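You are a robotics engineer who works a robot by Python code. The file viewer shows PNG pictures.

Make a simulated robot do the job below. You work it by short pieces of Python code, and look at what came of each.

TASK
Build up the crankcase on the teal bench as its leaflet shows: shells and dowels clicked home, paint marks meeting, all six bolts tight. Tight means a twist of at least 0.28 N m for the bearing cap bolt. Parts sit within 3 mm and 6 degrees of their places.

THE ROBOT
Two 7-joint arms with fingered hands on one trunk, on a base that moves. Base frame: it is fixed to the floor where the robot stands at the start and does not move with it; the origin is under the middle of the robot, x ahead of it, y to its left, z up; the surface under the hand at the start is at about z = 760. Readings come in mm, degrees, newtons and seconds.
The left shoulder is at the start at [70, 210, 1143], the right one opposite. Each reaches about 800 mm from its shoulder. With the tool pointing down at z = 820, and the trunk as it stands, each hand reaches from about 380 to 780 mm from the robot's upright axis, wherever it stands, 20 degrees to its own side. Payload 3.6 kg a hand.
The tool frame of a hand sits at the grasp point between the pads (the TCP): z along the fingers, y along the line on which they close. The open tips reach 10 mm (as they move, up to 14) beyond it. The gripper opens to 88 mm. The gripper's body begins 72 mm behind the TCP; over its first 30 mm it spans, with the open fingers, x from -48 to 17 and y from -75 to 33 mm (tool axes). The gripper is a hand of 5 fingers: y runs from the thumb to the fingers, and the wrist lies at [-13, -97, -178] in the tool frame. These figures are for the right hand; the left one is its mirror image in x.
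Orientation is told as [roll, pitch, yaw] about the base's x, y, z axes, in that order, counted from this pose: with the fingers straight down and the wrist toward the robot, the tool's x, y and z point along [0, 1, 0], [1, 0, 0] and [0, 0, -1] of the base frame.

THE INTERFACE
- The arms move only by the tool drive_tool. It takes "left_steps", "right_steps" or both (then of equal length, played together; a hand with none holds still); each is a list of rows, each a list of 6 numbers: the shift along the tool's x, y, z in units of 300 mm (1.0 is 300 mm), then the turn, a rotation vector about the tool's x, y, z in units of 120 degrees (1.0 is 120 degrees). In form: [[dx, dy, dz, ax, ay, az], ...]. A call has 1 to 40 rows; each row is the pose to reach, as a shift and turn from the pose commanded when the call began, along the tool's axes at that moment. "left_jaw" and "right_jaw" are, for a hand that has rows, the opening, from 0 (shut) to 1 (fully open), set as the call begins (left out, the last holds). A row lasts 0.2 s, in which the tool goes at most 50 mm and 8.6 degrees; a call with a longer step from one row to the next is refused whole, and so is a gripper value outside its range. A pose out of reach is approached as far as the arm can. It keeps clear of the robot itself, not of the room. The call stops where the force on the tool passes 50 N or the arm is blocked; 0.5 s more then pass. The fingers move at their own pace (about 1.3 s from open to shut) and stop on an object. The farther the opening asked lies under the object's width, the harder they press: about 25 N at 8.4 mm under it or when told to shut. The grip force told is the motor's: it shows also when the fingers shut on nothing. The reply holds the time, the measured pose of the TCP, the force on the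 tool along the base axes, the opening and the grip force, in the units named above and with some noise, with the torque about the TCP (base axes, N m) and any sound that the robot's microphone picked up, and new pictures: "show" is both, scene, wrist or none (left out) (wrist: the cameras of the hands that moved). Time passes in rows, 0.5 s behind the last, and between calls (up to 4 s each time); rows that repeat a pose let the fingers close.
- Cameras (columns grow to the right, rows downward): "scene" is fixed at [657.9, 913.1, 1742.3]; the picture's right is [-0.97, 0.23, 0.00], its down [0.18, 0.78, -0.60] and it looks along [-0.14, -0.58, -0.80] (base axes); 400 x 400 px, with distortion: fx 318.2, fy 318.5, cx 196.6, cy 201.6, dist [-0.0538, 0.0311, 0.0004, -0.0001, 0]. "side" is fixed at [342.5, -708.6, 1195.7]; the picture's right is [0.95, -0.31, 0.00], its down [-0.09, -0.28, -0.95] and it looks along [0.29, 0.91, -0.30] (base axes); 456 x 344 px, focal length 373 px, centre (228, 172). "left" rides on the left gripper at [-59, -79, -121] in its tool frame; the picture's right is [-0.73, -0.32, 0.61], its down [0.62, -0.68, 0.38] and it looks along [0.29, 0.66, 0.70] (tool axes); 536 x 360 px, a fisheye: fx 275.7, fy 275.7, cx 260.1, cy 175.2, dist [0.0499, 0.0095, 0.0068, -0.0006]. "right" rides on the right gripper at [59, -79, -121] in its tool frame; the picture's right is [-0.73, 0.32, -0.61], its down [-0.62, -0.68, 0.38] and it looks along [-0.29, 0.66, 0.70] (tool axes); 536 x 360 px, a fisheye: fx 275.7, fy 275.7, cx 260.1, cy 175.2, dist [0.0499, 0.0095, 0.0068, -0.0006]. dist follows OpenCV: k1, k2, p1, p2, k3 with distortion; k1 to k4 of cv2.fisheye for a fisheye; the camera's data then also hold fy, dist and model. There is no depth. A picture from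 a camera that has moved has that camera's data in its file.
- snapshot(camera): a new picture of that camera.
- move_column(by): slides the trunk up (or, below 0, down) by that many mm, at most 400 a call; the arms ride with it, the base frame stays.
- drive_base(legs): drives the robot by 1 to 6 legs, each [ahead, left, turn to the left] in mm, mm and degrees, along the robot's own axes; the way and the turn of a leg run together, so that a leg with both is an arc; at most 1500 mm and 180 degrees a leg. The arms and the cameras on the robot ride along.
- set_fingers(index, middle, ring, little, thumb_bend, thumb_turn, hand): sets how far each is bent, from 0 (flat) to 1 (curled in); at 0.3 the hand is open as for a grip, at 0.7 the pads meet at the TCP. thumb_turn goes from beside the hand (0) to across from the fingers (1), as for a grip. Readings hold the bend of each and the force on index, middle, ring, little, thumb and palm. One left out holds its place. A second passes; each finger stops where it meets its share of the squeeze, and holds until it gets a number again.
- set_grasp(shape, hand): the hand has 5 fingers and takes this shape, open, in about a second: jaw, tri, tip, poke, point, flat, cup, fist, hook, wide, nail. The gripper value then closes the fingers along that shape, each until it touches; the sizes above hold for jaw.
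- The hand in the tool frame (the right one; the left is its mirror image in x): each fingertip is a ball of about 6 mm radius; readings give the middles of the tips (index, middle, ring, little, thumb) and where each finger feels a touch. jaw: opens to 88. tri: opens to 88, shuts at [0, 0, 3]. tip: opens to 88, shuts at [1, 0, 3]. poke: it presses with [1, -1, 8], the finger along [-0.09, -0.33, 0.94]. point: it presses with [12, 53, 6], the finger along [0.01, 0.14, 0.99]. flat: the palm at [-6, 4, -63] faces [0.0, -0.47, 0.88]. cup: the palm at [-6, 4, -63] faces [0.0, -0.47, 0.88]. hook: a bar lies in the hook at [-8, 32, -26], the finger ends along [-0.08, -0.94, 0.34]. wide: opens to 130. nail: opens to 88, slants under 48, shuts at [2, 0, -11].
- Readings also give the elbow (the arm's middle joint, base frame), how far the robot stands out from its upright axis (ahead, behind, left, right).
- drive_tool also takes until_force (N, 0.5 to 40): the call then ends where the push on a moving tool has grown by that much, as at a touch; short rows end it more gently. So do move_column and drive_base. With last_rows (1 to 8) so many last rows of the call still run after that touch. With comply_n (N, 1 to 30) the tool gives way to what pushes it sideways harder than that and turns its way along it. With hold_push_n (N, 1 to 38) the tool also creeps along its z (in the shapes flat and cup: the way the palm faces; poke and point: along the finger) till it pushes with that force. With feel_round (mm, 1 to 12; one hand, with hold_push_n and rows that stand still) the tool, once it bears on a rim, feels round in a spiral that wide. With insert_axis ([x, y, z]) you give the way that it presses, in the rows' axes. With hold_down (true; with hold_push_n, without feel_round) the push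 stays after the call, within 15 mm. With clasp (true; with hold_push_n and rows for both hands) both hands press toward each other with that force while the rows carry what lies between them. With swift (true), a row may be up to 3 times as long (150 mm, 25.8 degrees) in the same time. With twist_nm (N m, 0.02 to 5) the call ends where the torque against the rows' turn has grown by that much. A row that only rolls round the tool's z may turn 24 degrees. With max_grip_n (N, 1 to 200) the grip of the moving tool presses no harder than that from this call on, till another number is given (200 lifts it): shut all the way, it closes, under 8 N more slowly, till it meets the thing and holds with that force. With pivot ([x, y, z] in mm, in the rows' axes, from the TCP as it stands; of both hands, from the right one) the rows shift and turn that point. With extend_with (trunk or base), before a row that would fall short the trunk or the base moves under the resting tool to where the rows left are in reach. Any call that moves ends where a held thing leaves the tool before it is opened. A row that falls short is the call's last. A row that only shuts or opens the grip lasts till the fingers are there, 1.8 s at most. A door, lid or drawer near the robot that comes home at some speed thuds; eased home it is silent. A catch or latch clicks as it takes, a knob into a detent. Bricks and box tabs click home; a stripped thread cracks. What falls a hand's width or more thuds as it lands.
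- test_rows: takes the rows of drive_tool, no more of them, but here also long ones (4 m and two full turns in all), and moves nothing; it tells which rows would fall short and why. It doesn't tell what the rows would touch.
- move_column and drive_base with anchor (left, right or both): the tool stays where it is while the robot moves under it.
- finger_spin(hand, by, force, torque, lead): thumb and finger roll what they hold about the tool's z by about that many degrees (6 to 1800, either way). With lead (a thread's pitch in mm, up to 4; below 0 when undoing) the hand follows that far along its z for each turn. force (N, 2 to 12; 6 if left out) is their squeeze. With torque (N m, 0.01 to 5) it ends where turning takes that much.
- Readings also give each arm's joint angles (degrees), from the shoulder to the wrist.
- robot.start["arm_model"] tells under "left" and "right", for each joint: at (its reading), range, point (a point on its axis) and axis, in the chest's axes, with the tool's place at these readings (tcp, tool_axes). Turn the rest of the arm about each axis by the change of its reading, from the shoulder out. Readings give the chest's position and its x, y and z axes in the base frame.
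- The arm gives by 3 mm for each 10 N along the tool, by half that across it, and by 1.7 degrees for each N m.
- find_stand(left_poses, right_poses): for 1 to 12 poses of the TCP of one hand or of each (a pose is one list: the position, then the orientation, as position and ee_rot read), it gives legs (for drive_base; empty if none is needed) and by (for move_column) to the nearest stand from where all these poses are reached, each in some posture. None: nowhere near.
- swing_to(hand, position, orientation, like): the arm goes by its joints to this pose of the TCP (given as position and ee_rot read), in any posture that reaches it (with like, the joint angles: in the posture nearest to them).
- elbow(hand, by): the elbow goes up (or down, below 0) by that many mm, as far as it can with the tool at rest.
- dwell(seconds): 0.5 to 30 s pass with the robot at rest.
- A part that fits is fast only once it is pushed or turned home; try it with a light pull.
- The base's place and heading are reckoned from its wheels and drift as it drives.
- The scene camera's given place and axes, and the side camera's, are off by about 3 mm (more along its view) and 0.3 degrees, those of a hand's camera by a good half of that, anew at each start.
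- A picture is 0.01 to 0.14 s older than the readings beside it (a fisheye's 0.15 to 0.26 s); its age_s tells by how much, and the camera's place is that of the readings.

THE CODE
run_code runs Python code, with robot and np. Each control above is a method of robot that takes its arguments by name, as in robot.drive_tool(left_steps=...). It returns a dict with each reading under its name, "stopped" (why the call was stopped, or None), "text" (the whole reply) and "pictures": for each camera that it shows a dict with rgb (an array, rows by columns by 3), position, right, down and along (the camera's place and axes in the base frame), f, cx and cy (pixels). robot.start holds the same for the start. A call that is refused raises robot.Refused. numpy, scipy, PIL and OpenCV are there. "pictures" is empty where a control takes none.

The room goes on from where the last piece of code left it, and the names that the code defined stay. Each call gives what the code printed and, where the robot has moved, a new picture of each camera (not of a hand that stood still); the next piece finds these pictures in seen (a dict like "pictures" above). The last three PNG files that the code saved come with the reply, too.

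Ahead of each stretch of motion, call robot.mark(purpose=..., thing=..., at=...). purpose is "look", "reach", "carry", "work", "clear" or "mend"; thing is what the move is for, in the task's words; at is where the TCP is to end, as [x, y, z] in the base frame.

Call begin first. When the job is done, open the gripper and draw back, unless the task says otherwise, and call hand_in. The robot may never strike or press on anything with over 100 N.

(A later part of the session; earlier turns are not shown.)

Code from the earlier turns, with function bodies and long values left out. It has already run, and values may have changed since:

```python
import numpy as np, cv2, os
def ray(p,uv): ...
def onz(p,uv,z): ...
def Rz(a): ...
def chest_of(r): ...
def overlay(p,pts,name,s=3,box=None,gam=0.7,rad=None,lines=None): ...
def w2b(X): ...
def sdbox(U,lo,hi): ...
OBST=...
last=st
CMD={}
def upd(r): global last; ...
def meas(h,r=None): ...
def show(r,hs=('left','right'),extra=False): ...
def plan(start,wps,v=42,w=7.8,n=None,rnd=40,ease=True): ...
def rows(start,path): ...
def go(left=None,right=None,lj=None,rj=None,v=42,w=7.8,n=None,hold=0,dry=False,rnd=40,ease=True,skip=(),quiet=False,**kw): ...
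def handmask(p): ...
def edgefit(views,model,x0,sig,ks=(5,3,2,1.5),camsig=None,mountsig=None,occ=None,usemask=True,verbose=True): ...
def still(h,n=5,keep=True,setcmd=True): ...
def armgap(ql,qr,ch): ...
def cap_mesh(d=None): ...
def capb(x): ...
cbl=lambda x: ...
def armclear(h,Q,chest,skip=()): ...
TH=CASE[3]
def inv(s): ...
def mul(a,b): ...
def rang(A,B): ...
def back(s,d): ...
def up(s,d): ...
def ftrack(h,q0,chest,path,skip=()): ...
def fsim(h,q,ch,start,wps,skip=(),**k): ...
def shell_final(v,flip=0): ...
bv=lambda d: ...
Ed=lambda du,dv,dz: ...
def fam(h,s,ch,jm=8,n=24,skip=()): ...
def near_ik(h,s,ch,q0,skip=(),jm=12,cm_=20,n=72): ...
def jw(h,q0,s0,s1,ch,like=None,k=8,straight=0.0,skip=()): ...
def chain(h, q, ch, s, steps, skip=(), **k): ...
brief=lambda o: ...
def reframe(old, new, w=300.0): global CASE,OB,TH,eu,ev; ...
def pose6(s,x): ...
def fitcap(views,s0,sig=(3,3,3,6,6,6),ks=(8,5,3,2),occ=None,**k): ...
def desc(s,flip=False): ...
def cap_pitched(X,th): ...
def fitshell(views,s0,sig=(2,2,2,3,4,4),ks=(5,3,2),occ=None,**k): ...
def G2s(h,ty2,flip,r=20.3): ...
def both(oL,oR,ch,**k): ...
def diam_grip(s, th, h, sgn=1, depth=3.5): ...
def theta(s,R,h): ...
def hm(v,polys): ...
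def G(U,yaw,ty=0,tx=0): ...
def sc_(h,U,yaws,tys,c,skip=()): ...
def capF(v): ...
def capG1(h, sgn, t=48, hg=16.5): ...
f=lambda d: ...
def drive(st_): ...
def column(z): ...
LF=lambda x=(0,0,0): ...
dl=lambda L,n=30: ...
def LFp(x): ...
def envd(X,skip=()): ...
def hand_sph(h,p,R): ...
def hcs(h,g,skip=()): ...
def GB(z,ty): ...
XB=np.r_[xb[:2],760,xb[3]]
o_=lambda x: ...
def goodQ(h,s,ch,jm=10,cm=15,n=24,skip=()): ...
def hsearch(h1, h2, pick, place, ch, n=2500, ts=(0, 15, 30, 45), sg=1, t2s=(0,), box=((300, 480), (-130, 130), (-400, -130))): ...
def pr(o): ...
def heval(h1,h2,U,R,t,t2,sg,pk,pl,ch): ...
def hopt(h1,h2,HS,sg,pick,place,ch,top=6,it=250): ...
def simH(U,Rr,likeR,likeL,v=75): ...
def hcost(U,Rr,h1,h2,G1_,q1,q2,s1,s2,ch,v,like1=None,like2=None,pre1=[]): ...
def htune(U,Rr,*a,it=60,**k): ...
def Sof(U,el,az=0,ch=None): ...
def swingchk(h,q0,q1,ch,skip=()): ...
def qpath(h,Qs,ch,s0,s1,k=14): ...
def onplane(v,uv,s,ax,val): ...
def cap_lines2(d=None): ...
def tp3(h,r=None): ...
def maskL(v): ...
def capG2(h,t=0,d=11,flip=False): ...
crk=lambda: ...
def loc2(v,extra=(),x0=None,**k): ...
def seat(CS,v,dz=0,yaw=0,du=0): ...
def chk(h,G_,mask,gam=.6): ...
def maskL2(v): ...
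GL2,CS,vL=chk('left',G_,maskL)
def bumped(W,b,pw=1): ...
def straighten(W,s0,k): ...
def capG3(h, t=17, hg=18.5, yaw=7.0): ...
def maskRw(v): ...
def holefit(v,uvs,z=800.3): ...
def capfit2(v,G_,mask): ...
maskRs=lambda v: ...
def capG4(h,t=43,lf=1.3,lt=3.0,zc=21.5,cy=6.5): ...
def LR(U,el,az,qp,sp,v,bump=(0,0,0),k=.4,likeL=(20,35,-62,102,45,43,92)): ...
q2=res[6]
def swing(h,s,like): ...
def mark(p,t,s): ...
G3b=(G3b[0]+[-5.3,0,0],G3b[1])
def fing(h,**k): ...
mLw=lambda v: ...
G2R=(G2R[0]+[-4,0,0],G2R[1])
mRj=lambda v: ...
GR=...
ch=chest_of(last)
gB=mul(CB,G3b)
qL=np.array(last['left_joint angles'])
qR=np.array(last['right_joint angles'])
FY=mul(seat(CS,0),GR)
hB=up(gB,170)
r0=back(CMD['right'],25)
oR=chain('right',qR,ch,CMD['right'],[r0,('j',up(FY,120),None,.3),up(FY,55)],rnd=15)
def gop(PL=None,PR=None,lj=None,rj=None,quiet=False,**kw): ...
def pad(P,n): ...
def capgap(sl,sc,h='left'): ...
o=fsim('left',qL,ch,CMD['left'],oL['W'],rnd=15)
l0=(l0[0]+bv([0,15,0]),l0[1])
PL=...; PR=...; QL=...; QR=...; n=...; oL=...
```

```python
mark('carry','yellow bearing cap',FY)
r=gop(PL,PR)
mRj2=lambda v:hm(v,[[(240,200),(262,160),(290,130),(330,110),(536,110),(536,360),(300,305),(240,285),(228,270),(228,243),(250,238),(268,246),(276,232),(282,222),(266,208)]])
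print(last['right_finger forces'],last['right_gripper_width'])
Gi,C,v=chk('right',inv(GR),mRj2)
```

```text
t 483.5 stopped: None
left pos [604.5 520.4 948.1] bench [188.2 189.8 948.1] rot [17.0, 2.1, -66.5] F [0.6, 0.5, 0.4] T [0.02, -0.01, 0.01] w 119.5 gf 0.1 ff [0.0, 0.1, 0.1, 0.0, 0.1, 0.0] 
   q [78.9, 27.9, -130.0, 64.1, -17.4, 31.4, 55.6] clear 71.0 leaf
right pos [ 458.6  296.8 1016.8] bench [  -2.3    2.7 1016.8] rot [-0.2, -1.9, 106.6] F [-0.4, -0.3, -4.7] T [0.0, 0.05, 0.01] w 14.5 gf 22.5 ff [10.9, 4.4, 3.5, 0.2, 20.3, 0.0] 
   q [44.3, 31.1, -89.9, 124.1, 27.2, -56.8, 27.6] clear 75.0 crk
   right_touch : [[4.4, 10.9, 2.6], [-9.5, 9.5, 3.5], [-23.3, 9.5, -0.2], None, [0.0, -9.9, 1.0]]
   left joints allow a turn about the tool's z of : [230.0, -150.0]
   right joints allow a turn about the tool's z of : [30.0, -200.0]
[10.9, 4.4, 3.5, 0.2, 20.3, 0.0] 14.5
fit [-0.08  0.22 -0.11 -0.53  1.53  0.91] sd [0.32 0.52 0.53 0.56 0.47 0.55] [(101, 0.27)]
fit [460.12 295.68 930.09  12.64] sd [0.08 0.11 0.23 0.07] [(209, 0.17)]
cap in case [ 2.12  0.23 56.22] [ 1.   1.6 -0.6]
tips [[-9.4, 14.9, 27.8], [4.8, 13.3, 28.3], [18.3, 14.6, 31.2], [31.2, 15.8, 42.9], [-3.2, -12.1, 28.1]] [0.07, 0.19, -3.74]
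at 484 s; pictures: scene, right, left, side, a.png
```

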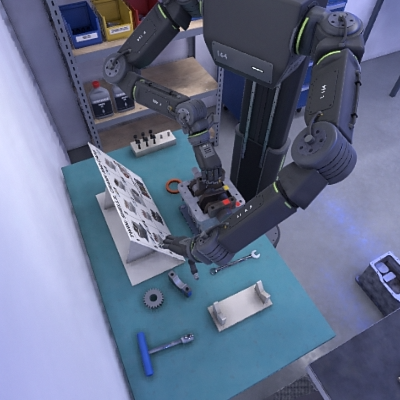

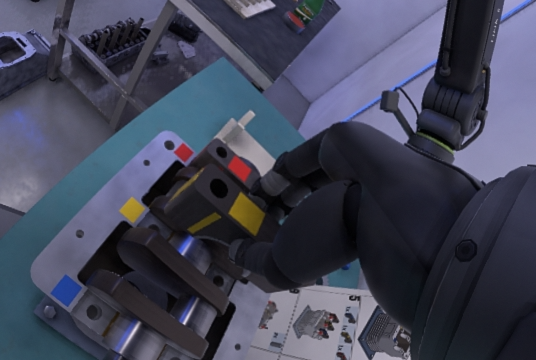

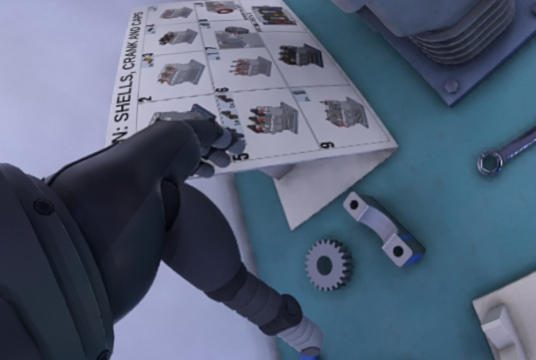

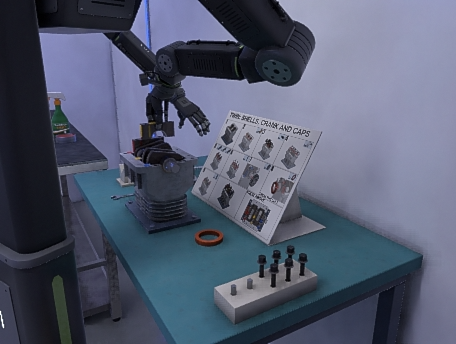

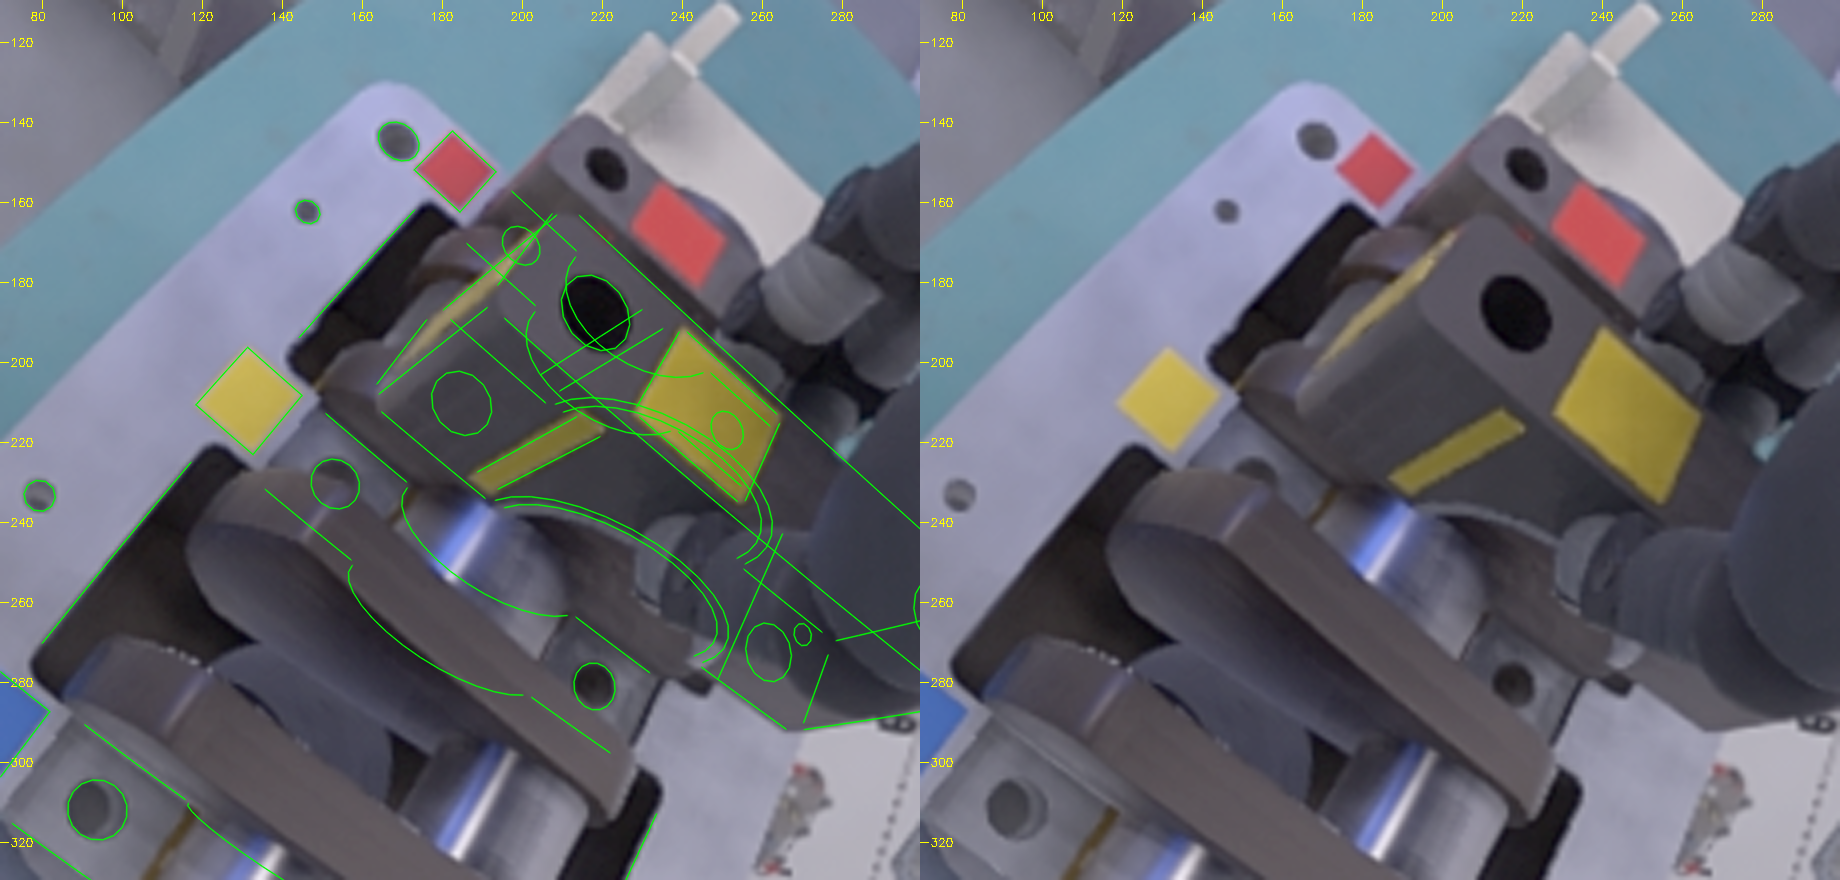

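```python
CSr=C;GR=inv(Gi)
go(right=[mul(seat(CSr,0,38),GR)],v=12,until_force=3)
Gi,C,v=chk('right',Gi,mRj2)
```

```text
t 485.5 stopped: None
right pos [457.  295.1 997.8] bench [ -4.2   1.3 997.8] rot [-2.0, -2.2, 105.3] F [0.0, -0.5, -3.9] T [0.03, 0.0, -0.02] w 15.1 gf 23.5 ff [11.4, 4.9, 3.4, 0.3, 20.9, 0.1] 
   q [41.0, 30.7, -90.7, 122.6, 20.9, -56.4, 28.8] clear 56.0 crk
   right_touch : [[4.7, 10.8, 2.7], [-8.2, 10.1, 1.7], [-22.4, 8.2, 0.1], None, [-0.3, -9.8, 0.7]]
   right joints allow a turn about the tool's z of : [40.0, -190.0]
fit [-0.65 -0.48  0.23 -0.09  0.29 -0.77] sd [0.31 0.56 0.56 0.52 0.45 0.57] [(102, 0.3)]
fit [461.1  295.64 930.05  12.75] sd [0.07 0.11 0.2  0.07] [(194, 0.16)]
cap in case [-0.87 -0.67 38.32] [-1.   0.1 -0.3]
tips [[-9.1, 15.2, 27.6], [5.2, 13.8, 28.1], [18.3, 14.5, 30.5], [32.0, 15.4, 42.2], [-2.6, -11.7, 27.8]] [-0.32, -0.06, -3.6]
at 486 s; pictures: scene, right, side, a.png
```

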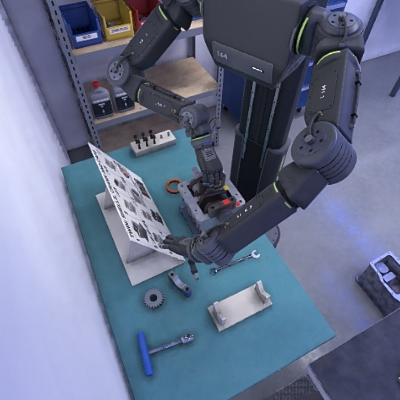

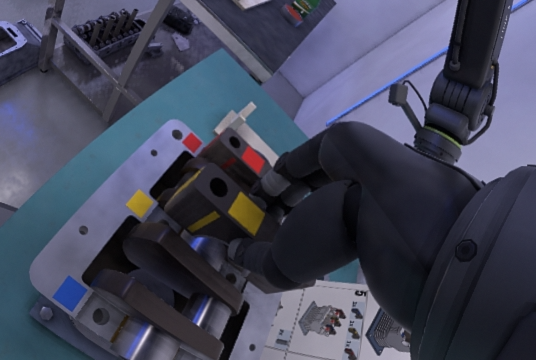

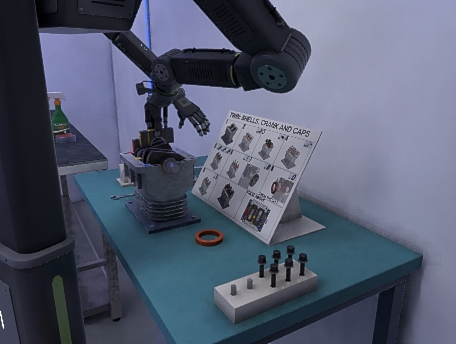

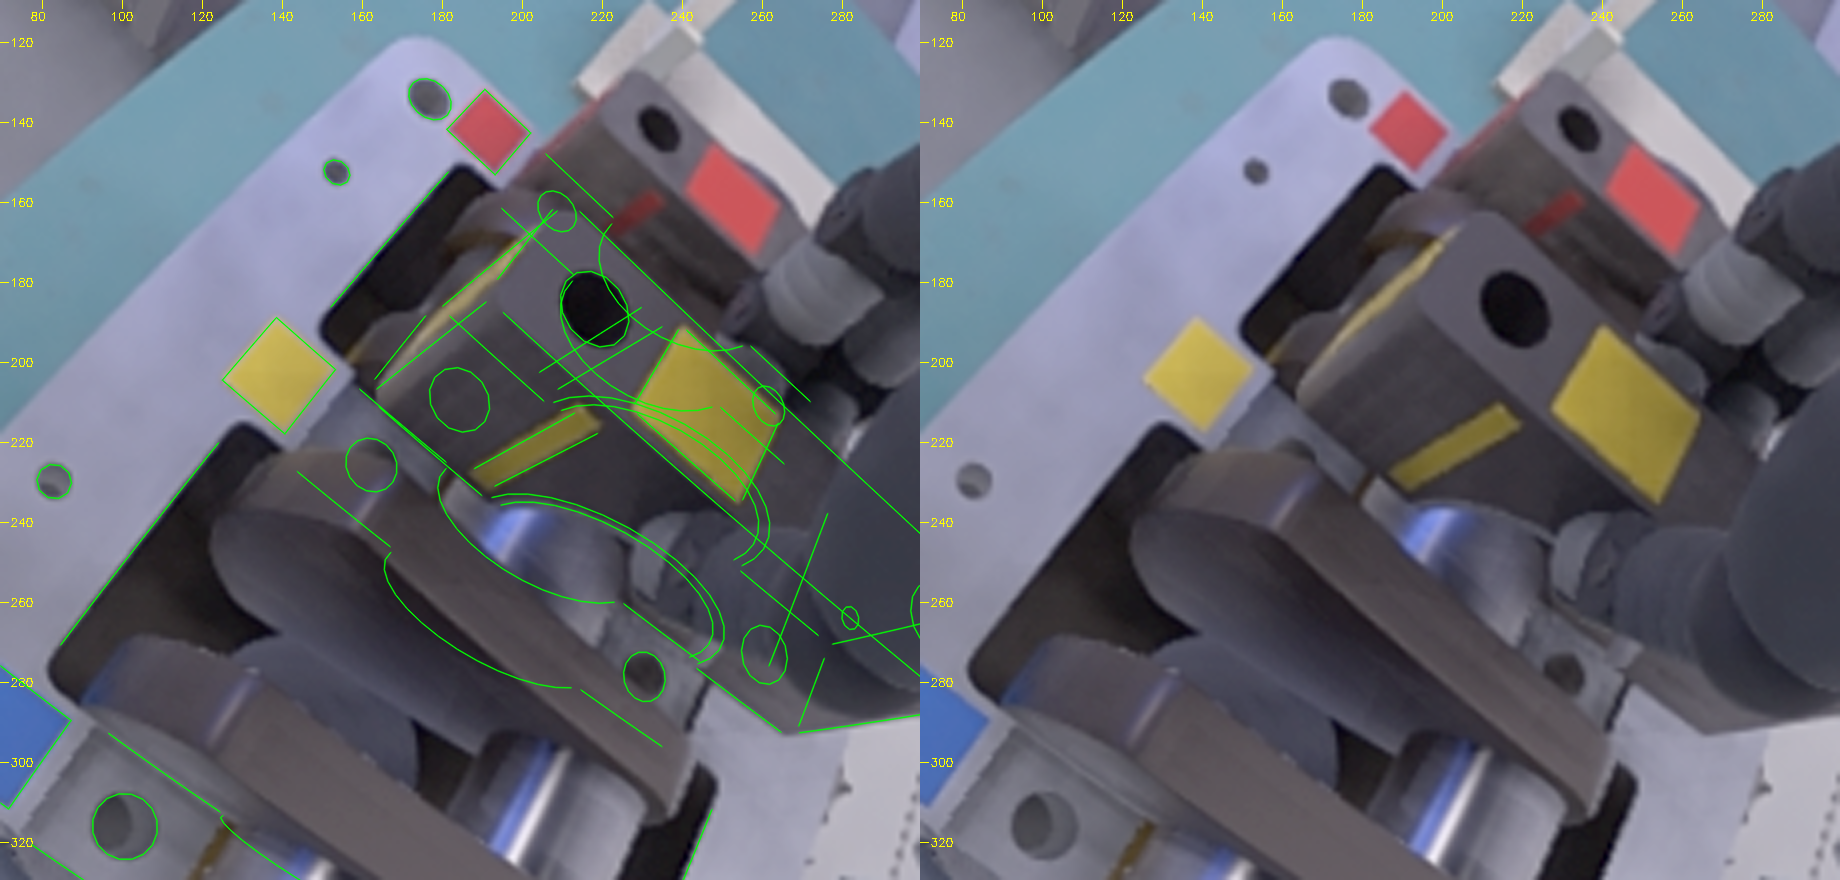

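```python
cur=mul(v['tool'],Gi);tgt=(cur[0]+C[1]@[.7,.55,0],Rz(.7)@cur[1]);GR=inv(Gi)
t0=mul(tgt,GR);r=go(right=[up(t0,-2),up(t0,-31)],v=4.5,rnd=2,ease=False,until_force=3)
Gi,C,v=chk('right',Gi,mRj2)
```

```text
t 487.8 stopped: None
right pos [455.4 296.5 967.9] bench [ -5.5   3.1 967.9] rot [-1.9, -2.3, 105.8] F [0.4, -1.0, -1.6] T [-0.06, 0.03, 0.02] w 14.1 gf 22.2 ff [10.0, 4.2, 3.0, 0.5, 20.8, 0.0] 
   q [39.1, 29.9, -92.3, 117.1, 18.8, -51.2, 27.9] clear 24.0 crk
   right_touch : [[4.6, 9.7, 2.8], [-8.8, 8.8, 3.0], [-23.4, 7.8, -1.9], [-35.7, 8.2, -8.2], [-0.5, -11.0, 2.3]]
   right joints allow a turn about the tool's z of : [80.0, -190.0]
fit [-0.54  0.17  0.14  0.89  1.15  1.27] sd [0.26 0.91 0.59 0.93 0.37 0.51] [(79, 0.24)]
fit [460.96 295.72 929.75  12.8 ] sd [0.07 0.11 0.18 0.06] [(169, 0.2)]
cap in case [-1.03  0.01  7.7 ] [0.7 1.2 0.5]
tips [[-8.5, 14.5, 26.1], [5.5, 13.9, 27.8], [19.1, 14.4, 32.2], [31.1, 13.6, 42.7], [-2.7, -12.7, 27.6]] [0.25, 0.15, -1.96]
at 488 s; pictures: scene, right, side, a.png
```

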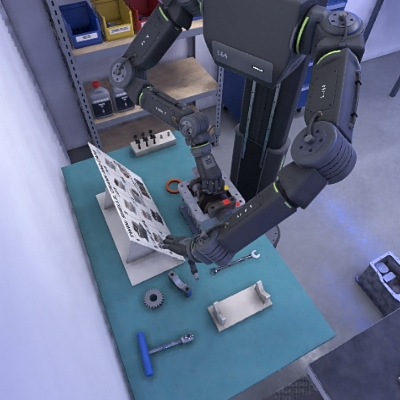

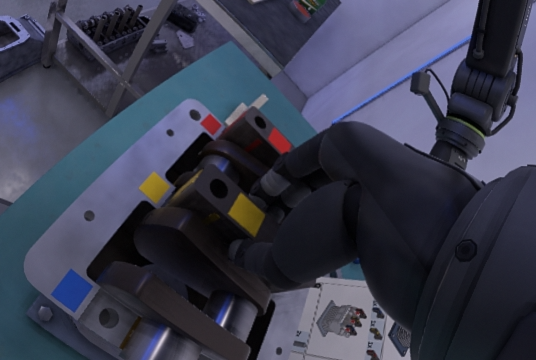

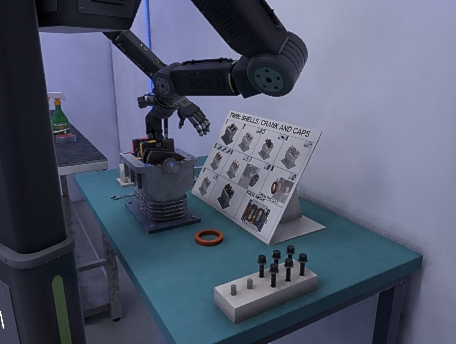

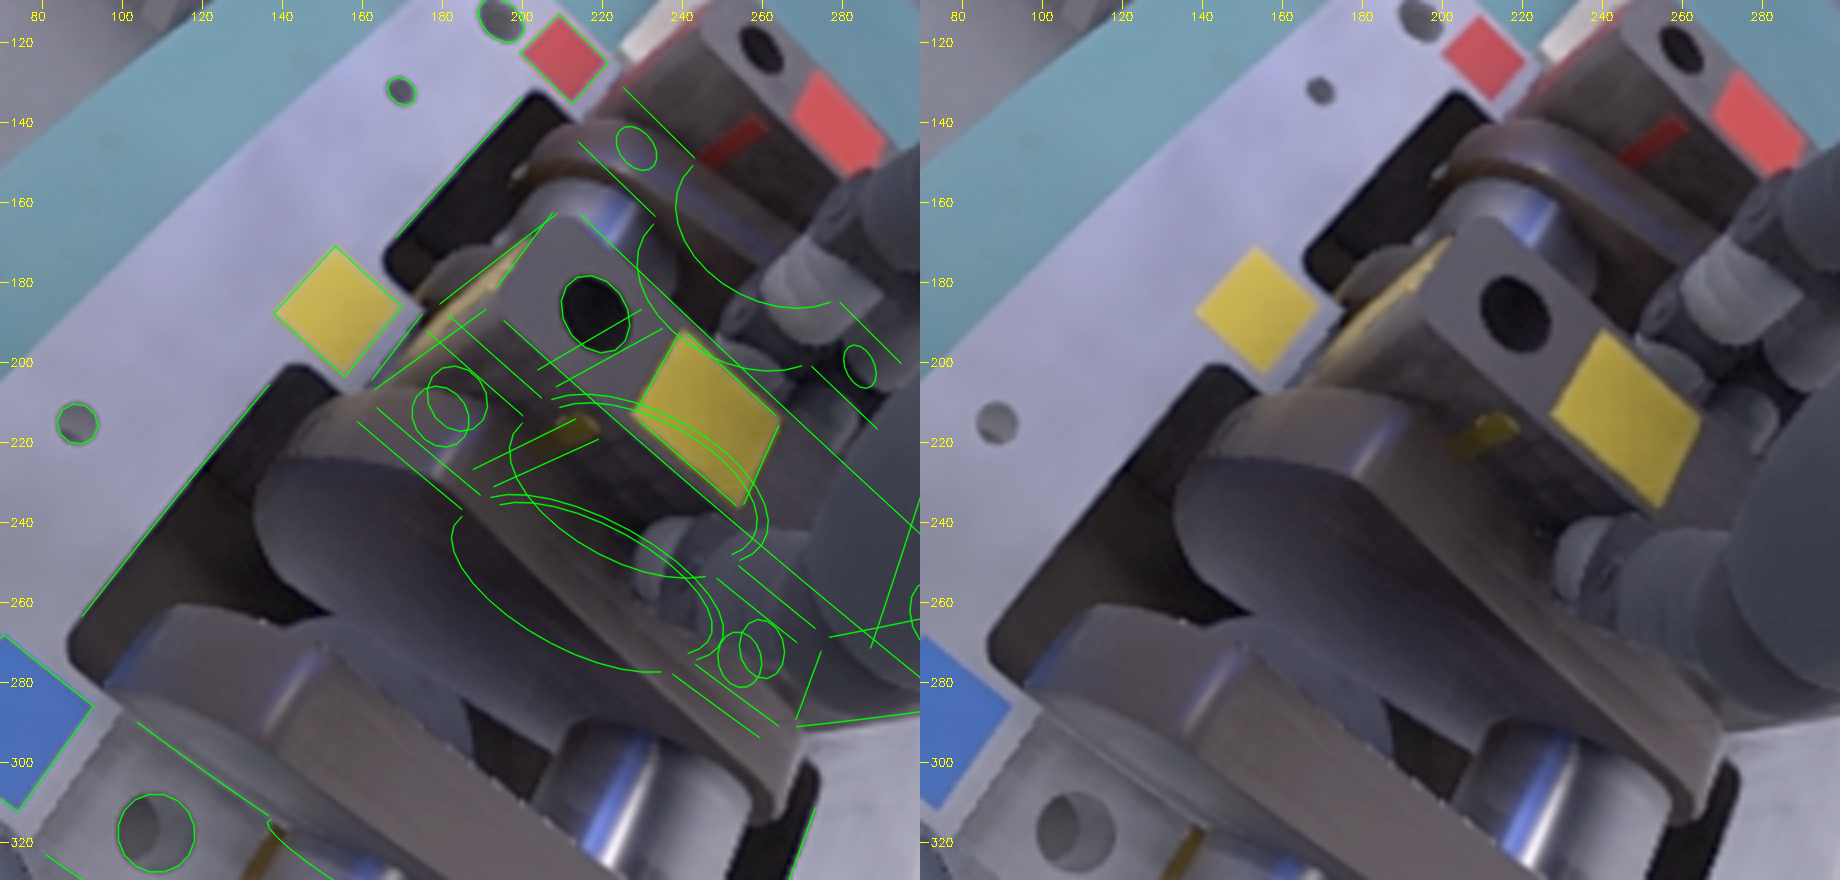

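```python
t0=(CMD['right'][0]+C[1]@[.8,0,0],CMD['right'][1])
r=gop(PR=[t0]*4,rj=.08,max_grip_n=3.2)
Gs=mul(inv(t0),seat(C,0,0.3))
Gi2,C,v=chk('right',Gs,mRj2);print(last['right_finger forces'],last['right_gripper_width'])
```

```text
t 489.7 stopped: None
right pos [457.7 296.2 969. ] bench [ -3.3   2.3 969. ] rot [-2.0, -2.2, 105.8] F [0.5, 0.3, -1.3] T [-0.07, -0.03, -0.01] w 18.7 gf 3.7 ff [1.5, 0.5, 0.2, 0.0, 2.8, 0.1] 
   q [39.3, 30.1, -92.3, 117.1, 19.0, -51.2, 27.8] clear 24.0 crk
   left_mean force : [0.01, 0.16, -0.16]
   right_mean force : [-0.21, 0.17, -1.26]
   right_touch : [[4.1, 9.9, 2.8], [-6.7, 9.5, 3.8], None, None, [-0.3, -12.3, 4.3]]
   right joints allow a turn about the tool's z of : [80.0, -190.0]
fit [-0.97  0.21  0.2   0.83  0.85 -0.4 ] sd [0.24 0.93 0.65 0.96 0.37 0.49] [(82, 0.24)]
fit [460.8  295.57 929.86  12.76] sd [0.07 0.11 0.18 0.06] [(171, 0.21)]
cap in case [-0.6   0.04  0.95] [-0.4  0.8  0.8]
tips [[-8.4, 15.5, 33.8], [5.7, 16.8, 33.9], [19.6, 15.8, 38.7], [32.3, 14.9, 49.7], [-1.2, -15.6, 34.0]] [0.15, -0.41, -0.5]
[1.8, 0.5, 0.3, 0.1, 2.5, 0.0] 17.9
at 490 s; pictures: scene, right, side, a.png
```

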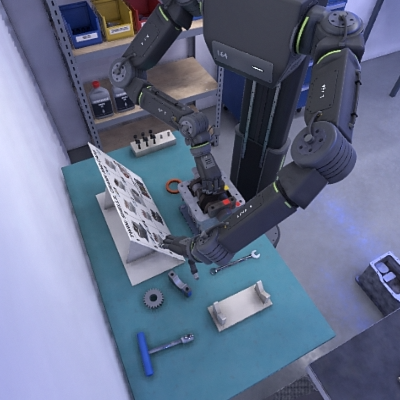

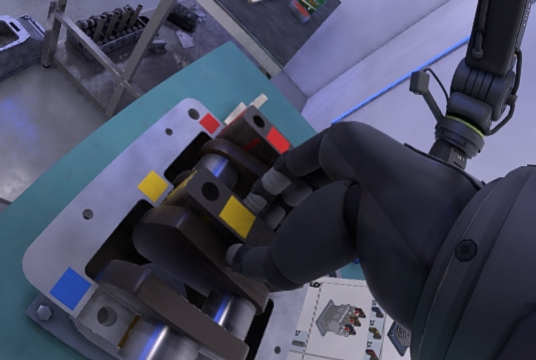

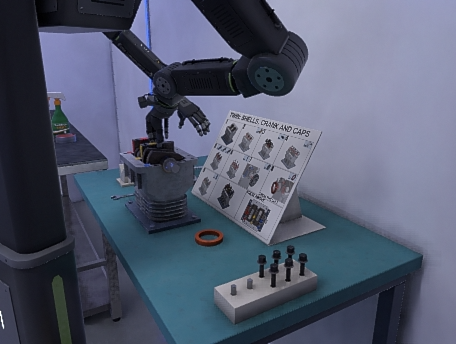

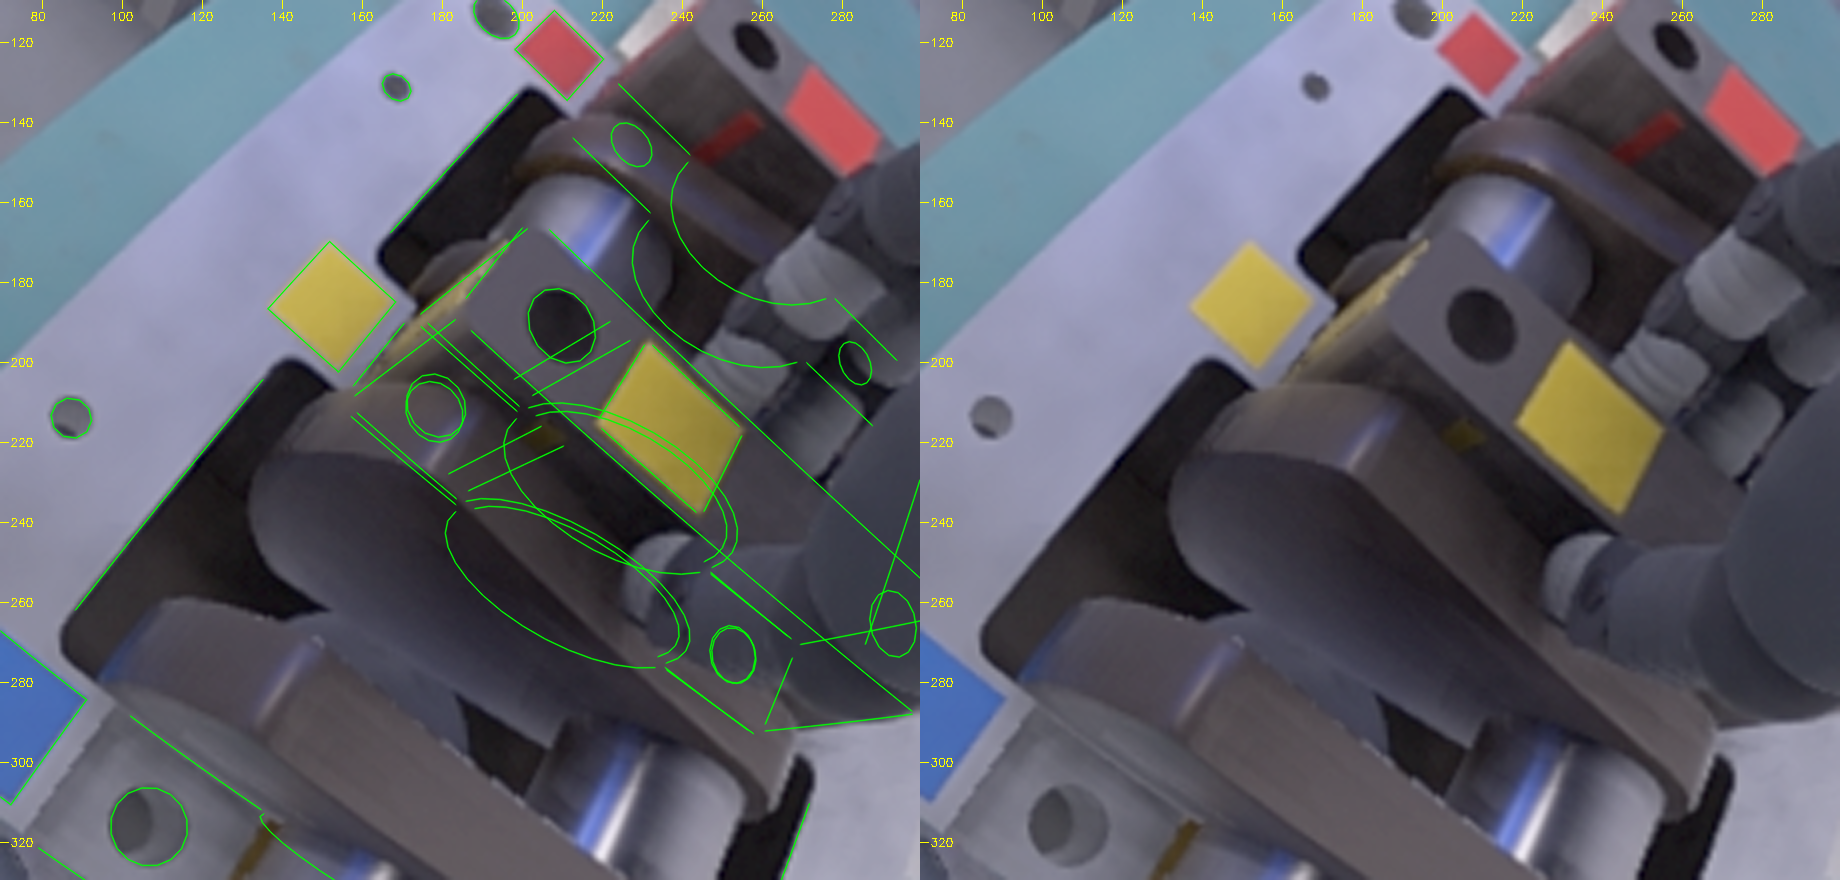

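```python
OBST['capY']=([-47,-11,930],[47,11,970])
ch=chest_of(last);qR=np.array(last['right_joint angles']);qL=np.array(last['left_joint angles'])
S=Sof((440,-40,-220),-38,-20,ch);P2=mul(S,G2R)
oR=chain('right',qR,ch,CMD['right'],[up(CMD['right'],45),('j',back(P2,80),q2,.3)],rnd=15,skip=('crk','crk2','capY'));print(brief(oR))
PR=[CMD['right']]*2+plan(CMD['right'],oR['W'],rnd=15);QR=ftrack('right',qR,ch,PR)['Q'];g=[round(armgap(qL,b,ch)) for b in QR];print(g)
if min(g)>60 and oR['err']<3:
    mark('clear','yellow bearing cap',back(P2,80))
    r=gop(PR=PR,rj=.36,max_grip_n=200)
vl=still('left',6);overlay(vl,None,'a.png',5,(280,150,460,320),lines=cbl(np.r_[XB[:2],761.8,XB[3]]))
```

```text
{'q': [59, 74, -67, 130, 126, -22, -49], 'jm': 14.0, 'c': 86.0, 'hc': 54.0, 'err': 0.9, 'n': 11.0}
[177, 177, 178, 181, 184, 195, 213, 237, 262, 287, 312, 330, 338]
t 495.2 stopped: None
right pos [ 643.3  246.1 1264.4] bench [ 167.2  -86.5 1264.4] rot [0.2, -38.2, 107.2] F [0.0, -0.7, 0.1] T [-0.01, -0.02, 0.0] w 30.9 gf 0.1 ff [0.0, 0.0, 0.1, 0.1, 0.0, 0.0] 
   q [55.7, 74.2, -63.9, 129.8, 125.4, -22.3, -48.9] clear 159.0 self
   right joints allow a turn about the tool's z of : [0.0, -170.0]
at 496 s; pictures: scene, right, side, a.png
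```

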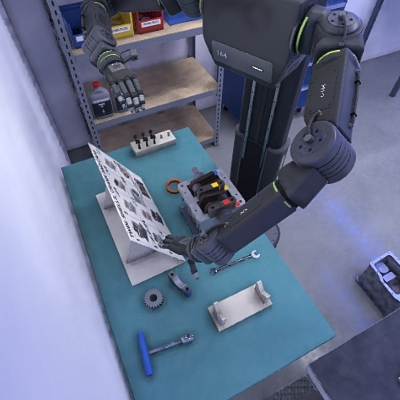

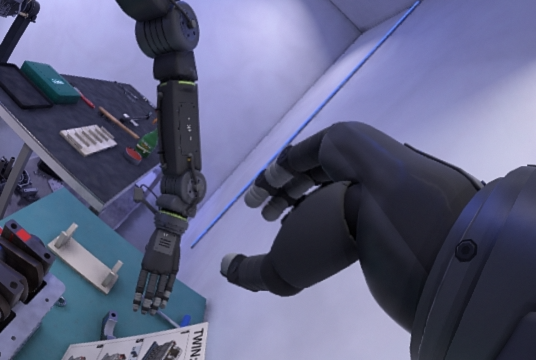

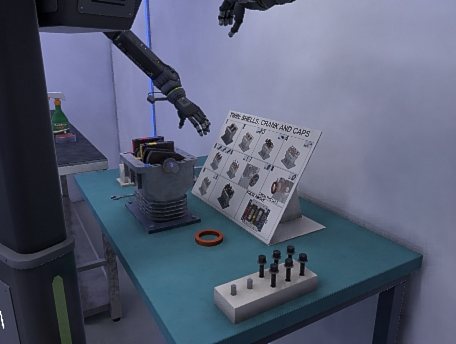

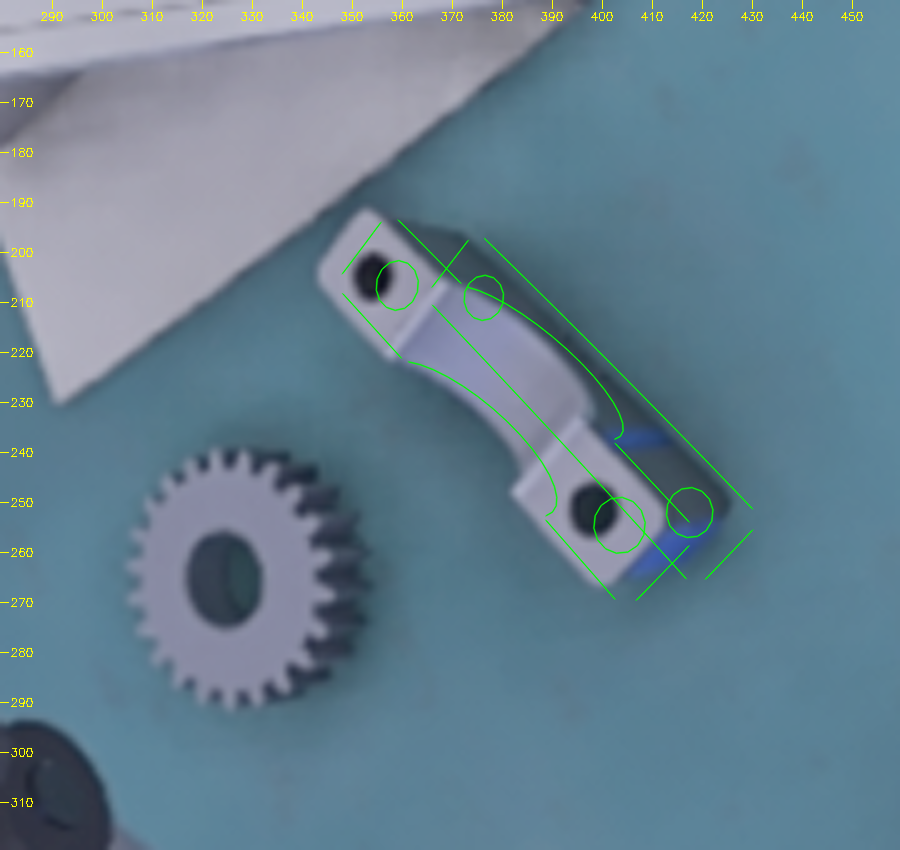

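```python
vl['mask']=handmask(vl)
xb=holefit(vl,[(398.5,251.5),(354.2,204.7)],800.3);print(xb)
capocc=lambda x:cap_mesh(None)*[.985,.93,1]@capb(x)[1].T+capb(x)[0]
xb,_,_=edgefit([vl],cbl,xb,[3,3,1.5,3],ks=(3,2,1.5),occ=capocc)
vB0=vl
overlay(vl,None,'a.png',3,(100,0,460,330),lines=cbl(xb))
# leaflet's left edge on its plane, base plate corners
e=np.array([151,0,261.]);e/=np.linalg.norm(e);nn=np.array([e[2],0,-e[0]])
def onleaf(v,uv):
    d=ray(v,np.array(uv,float))@Rz(TH);o=w2b(v['position']);t=((np.array([150,0,762.])-o)@nn)/(d@nn);return o+t*d
print([onleaf(vl,u).round() for u in ((397,147),(330,159),(262,167))],[w2b(onz(vl,np.array(u,float),763)).round() for u in ((291,230),(397,148))])
print('gear',w2b(onz(vl,np.array((324.5,265.5)),781)).round(1))
```

```text
hole gap 68.3
[198.23080115 180.51364742 761.8        -70.49582383]
fit [198.29 180.53 762.2  -70.38] sd [0.37 0.25 0.84 0.22] [(112, 0.14)]
[array([149., 105., 759.]), array([194., 109., 837.]), array([228., 107., 897.])] [array([338., 112., 763.]), array([148., 108., 763.])]
gear [288.4 185.7 781. ]
at 496 s; pictures: a.png
```

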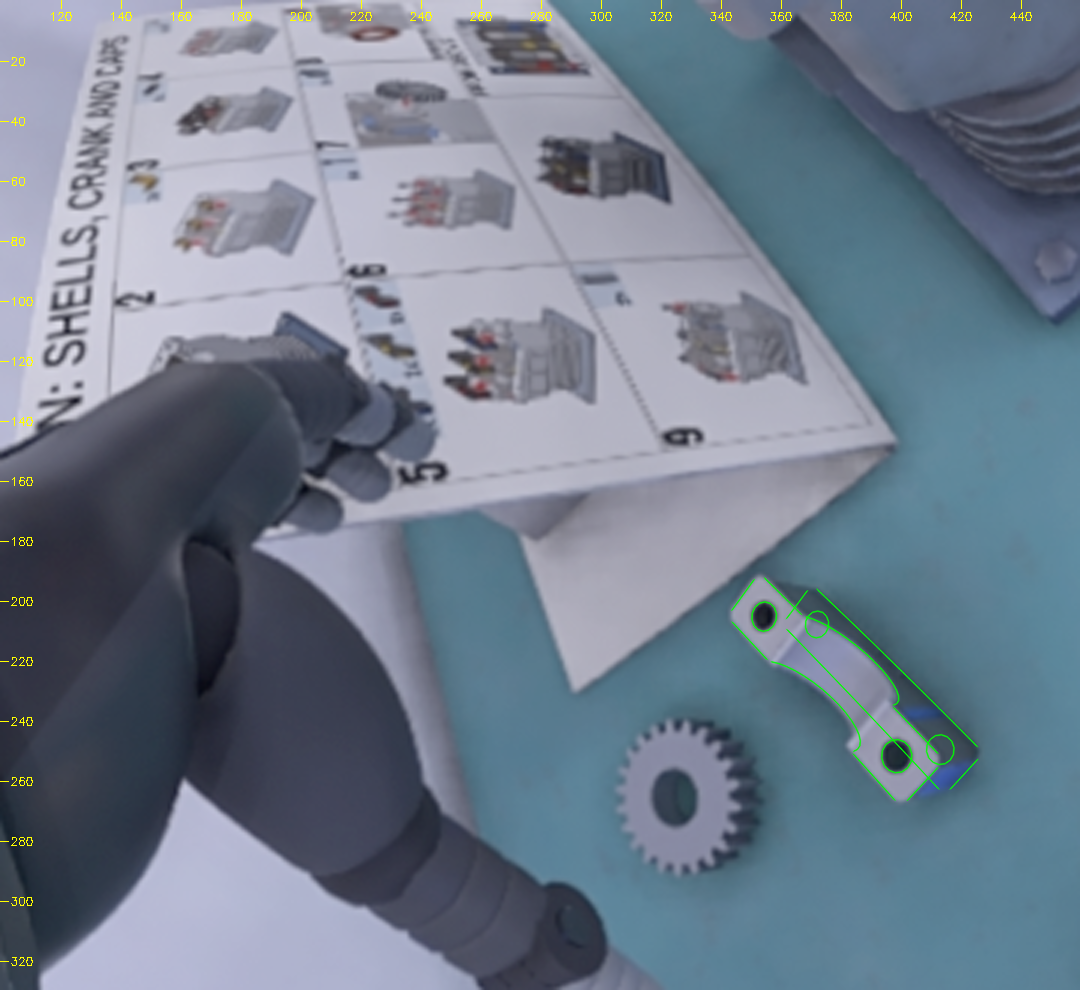

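```python
CB=capb(xb);gB=mul(CB,G3b);desc(gB)
T=np.array(last['left_fingertips']);print(w2b(T@gB[1].T+gB[0]).round())
Tn=np.array([[-5,59.5,-3],[9,60.5,-3],[23,60,-5],[36.5,57,-22],[0,-61,-4.5]]);print(w2b(Tn@gB[1].T+gB[0]).round())
ch=chest_of(last);qL=np.array(last['left_joint angles'])
for dz in (70,85,100):
    c=(ch[0]-[0,0,dz],ch[1]);s=up(CMD['left'],-dz)
    o=fsim('left',qL,c,s,[up(gB,50),gB]);print(dz,brief(o),hcs('right',up(CMD['right'],-dz)),armclear('right',np.array([last['right_joint angles']]),c))
print(w2b(T@CMD['left'][1].T+CMD['left'][0]).round())
```

```text
[190.  186.7 781. ] yaw,pitch,roll [  11.3  -16.8 -177.6]
[[195. 122. 783.]
 [210. 125. 787.]
 [222. 126. 794.]
 [230. 132. 814.]
 [175. 250. 791.]]
[[197. 127. 780.]
 [210. 129. 784.]
 [223. 132. 790.]
 [230. 136. 810.]
 [176. 246. 788.]]
70 {'q': [57, 13, -121, 25, -13, 44, 43], 'jm': 13.0, 'c': 79.0, 'hc': 34.0, 'err': 0.1, 'n': 4.0} [(174.7, 'sup2', 0), (206.0, 'wall', 0), (214.6, 'leaf', 11)] [172.5741492]
85 {'q': [62, 17, -123, 36, -14, 40, 46], 'jm': 19.0, 'c': 79.0, 'hc': 34.0, 'err': 0.7, 'n': 4.0} [(167.3, 'sup2', 0), (202.6, 'leaf', 11), (206.0, 'wall', 0)] [165.23318661]
100 {'q': [65, 20, -124, 43, -15, 37, 48], 'jm': 18.0, 'c': 79.0, 'hc': 34.0, 'err': 0.6, 'n': 4.0} [(159.9, 'sup2', 0), (191.0, 'leaf', 11), (202.4, 'sup1', 13)] [157.90357704]
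[[192. 126. 951.]
 [207. 129. 954.]
 [219. 130. 962.]
 [227. 136. 982.]
 [173. 254. 959.]]
at 496 s; pictures: none, as the robot has not moved
```

```python
mark('reach','blue bearing cap',gB)
column(ch[0][2]-85)
hv=(up(gB,42)[0]+bv([0,3,0]),gB[1])
r=go(left=[hv],lj=.89,v=20,until_force=4)
v=still('left',6)
hm(v,[[(0,100),(245,115),(245,180),(255,260),(330,320),(330,360),(0,360)]])
xb2,_,_=edgefit([v],cbl,xb,[3,3,1.5,3],ks=(6,4,3,2,1.5),occ=capocc)
overlay(v,None,'a.png',3,(120,40,480,360),lines=cbl(xb2))
```

```text
None [252.6, 76.7, 1316.3] 497.2
t 499.5 stopped: None
left pos [605.1 521.  822. ] bench [188.9 190.2 822. ] rot [16.6, 2.8, -65.6] F [-0.9, -0.3, 0.8] T [-0.01, -0.02, -0.01] w 115.5 gf 0.0 ff [0.0, 0.0, 0.0, 0.1, 0.0, 0.0] 
   q [70.7, 24.0, -126.0, 53.2, -18.0, 33.5, 53.1] clear 38.0 leaf
   left joints allow a turn about the tool's z of : [50.0, -180.0]
fit [198.15 180.92 762.86 -70.36] sd [0.37 0.19 0.46 0.18] [(102, 0.24)]
at 500 s; pictures: scene, right, left, side, a.png
```

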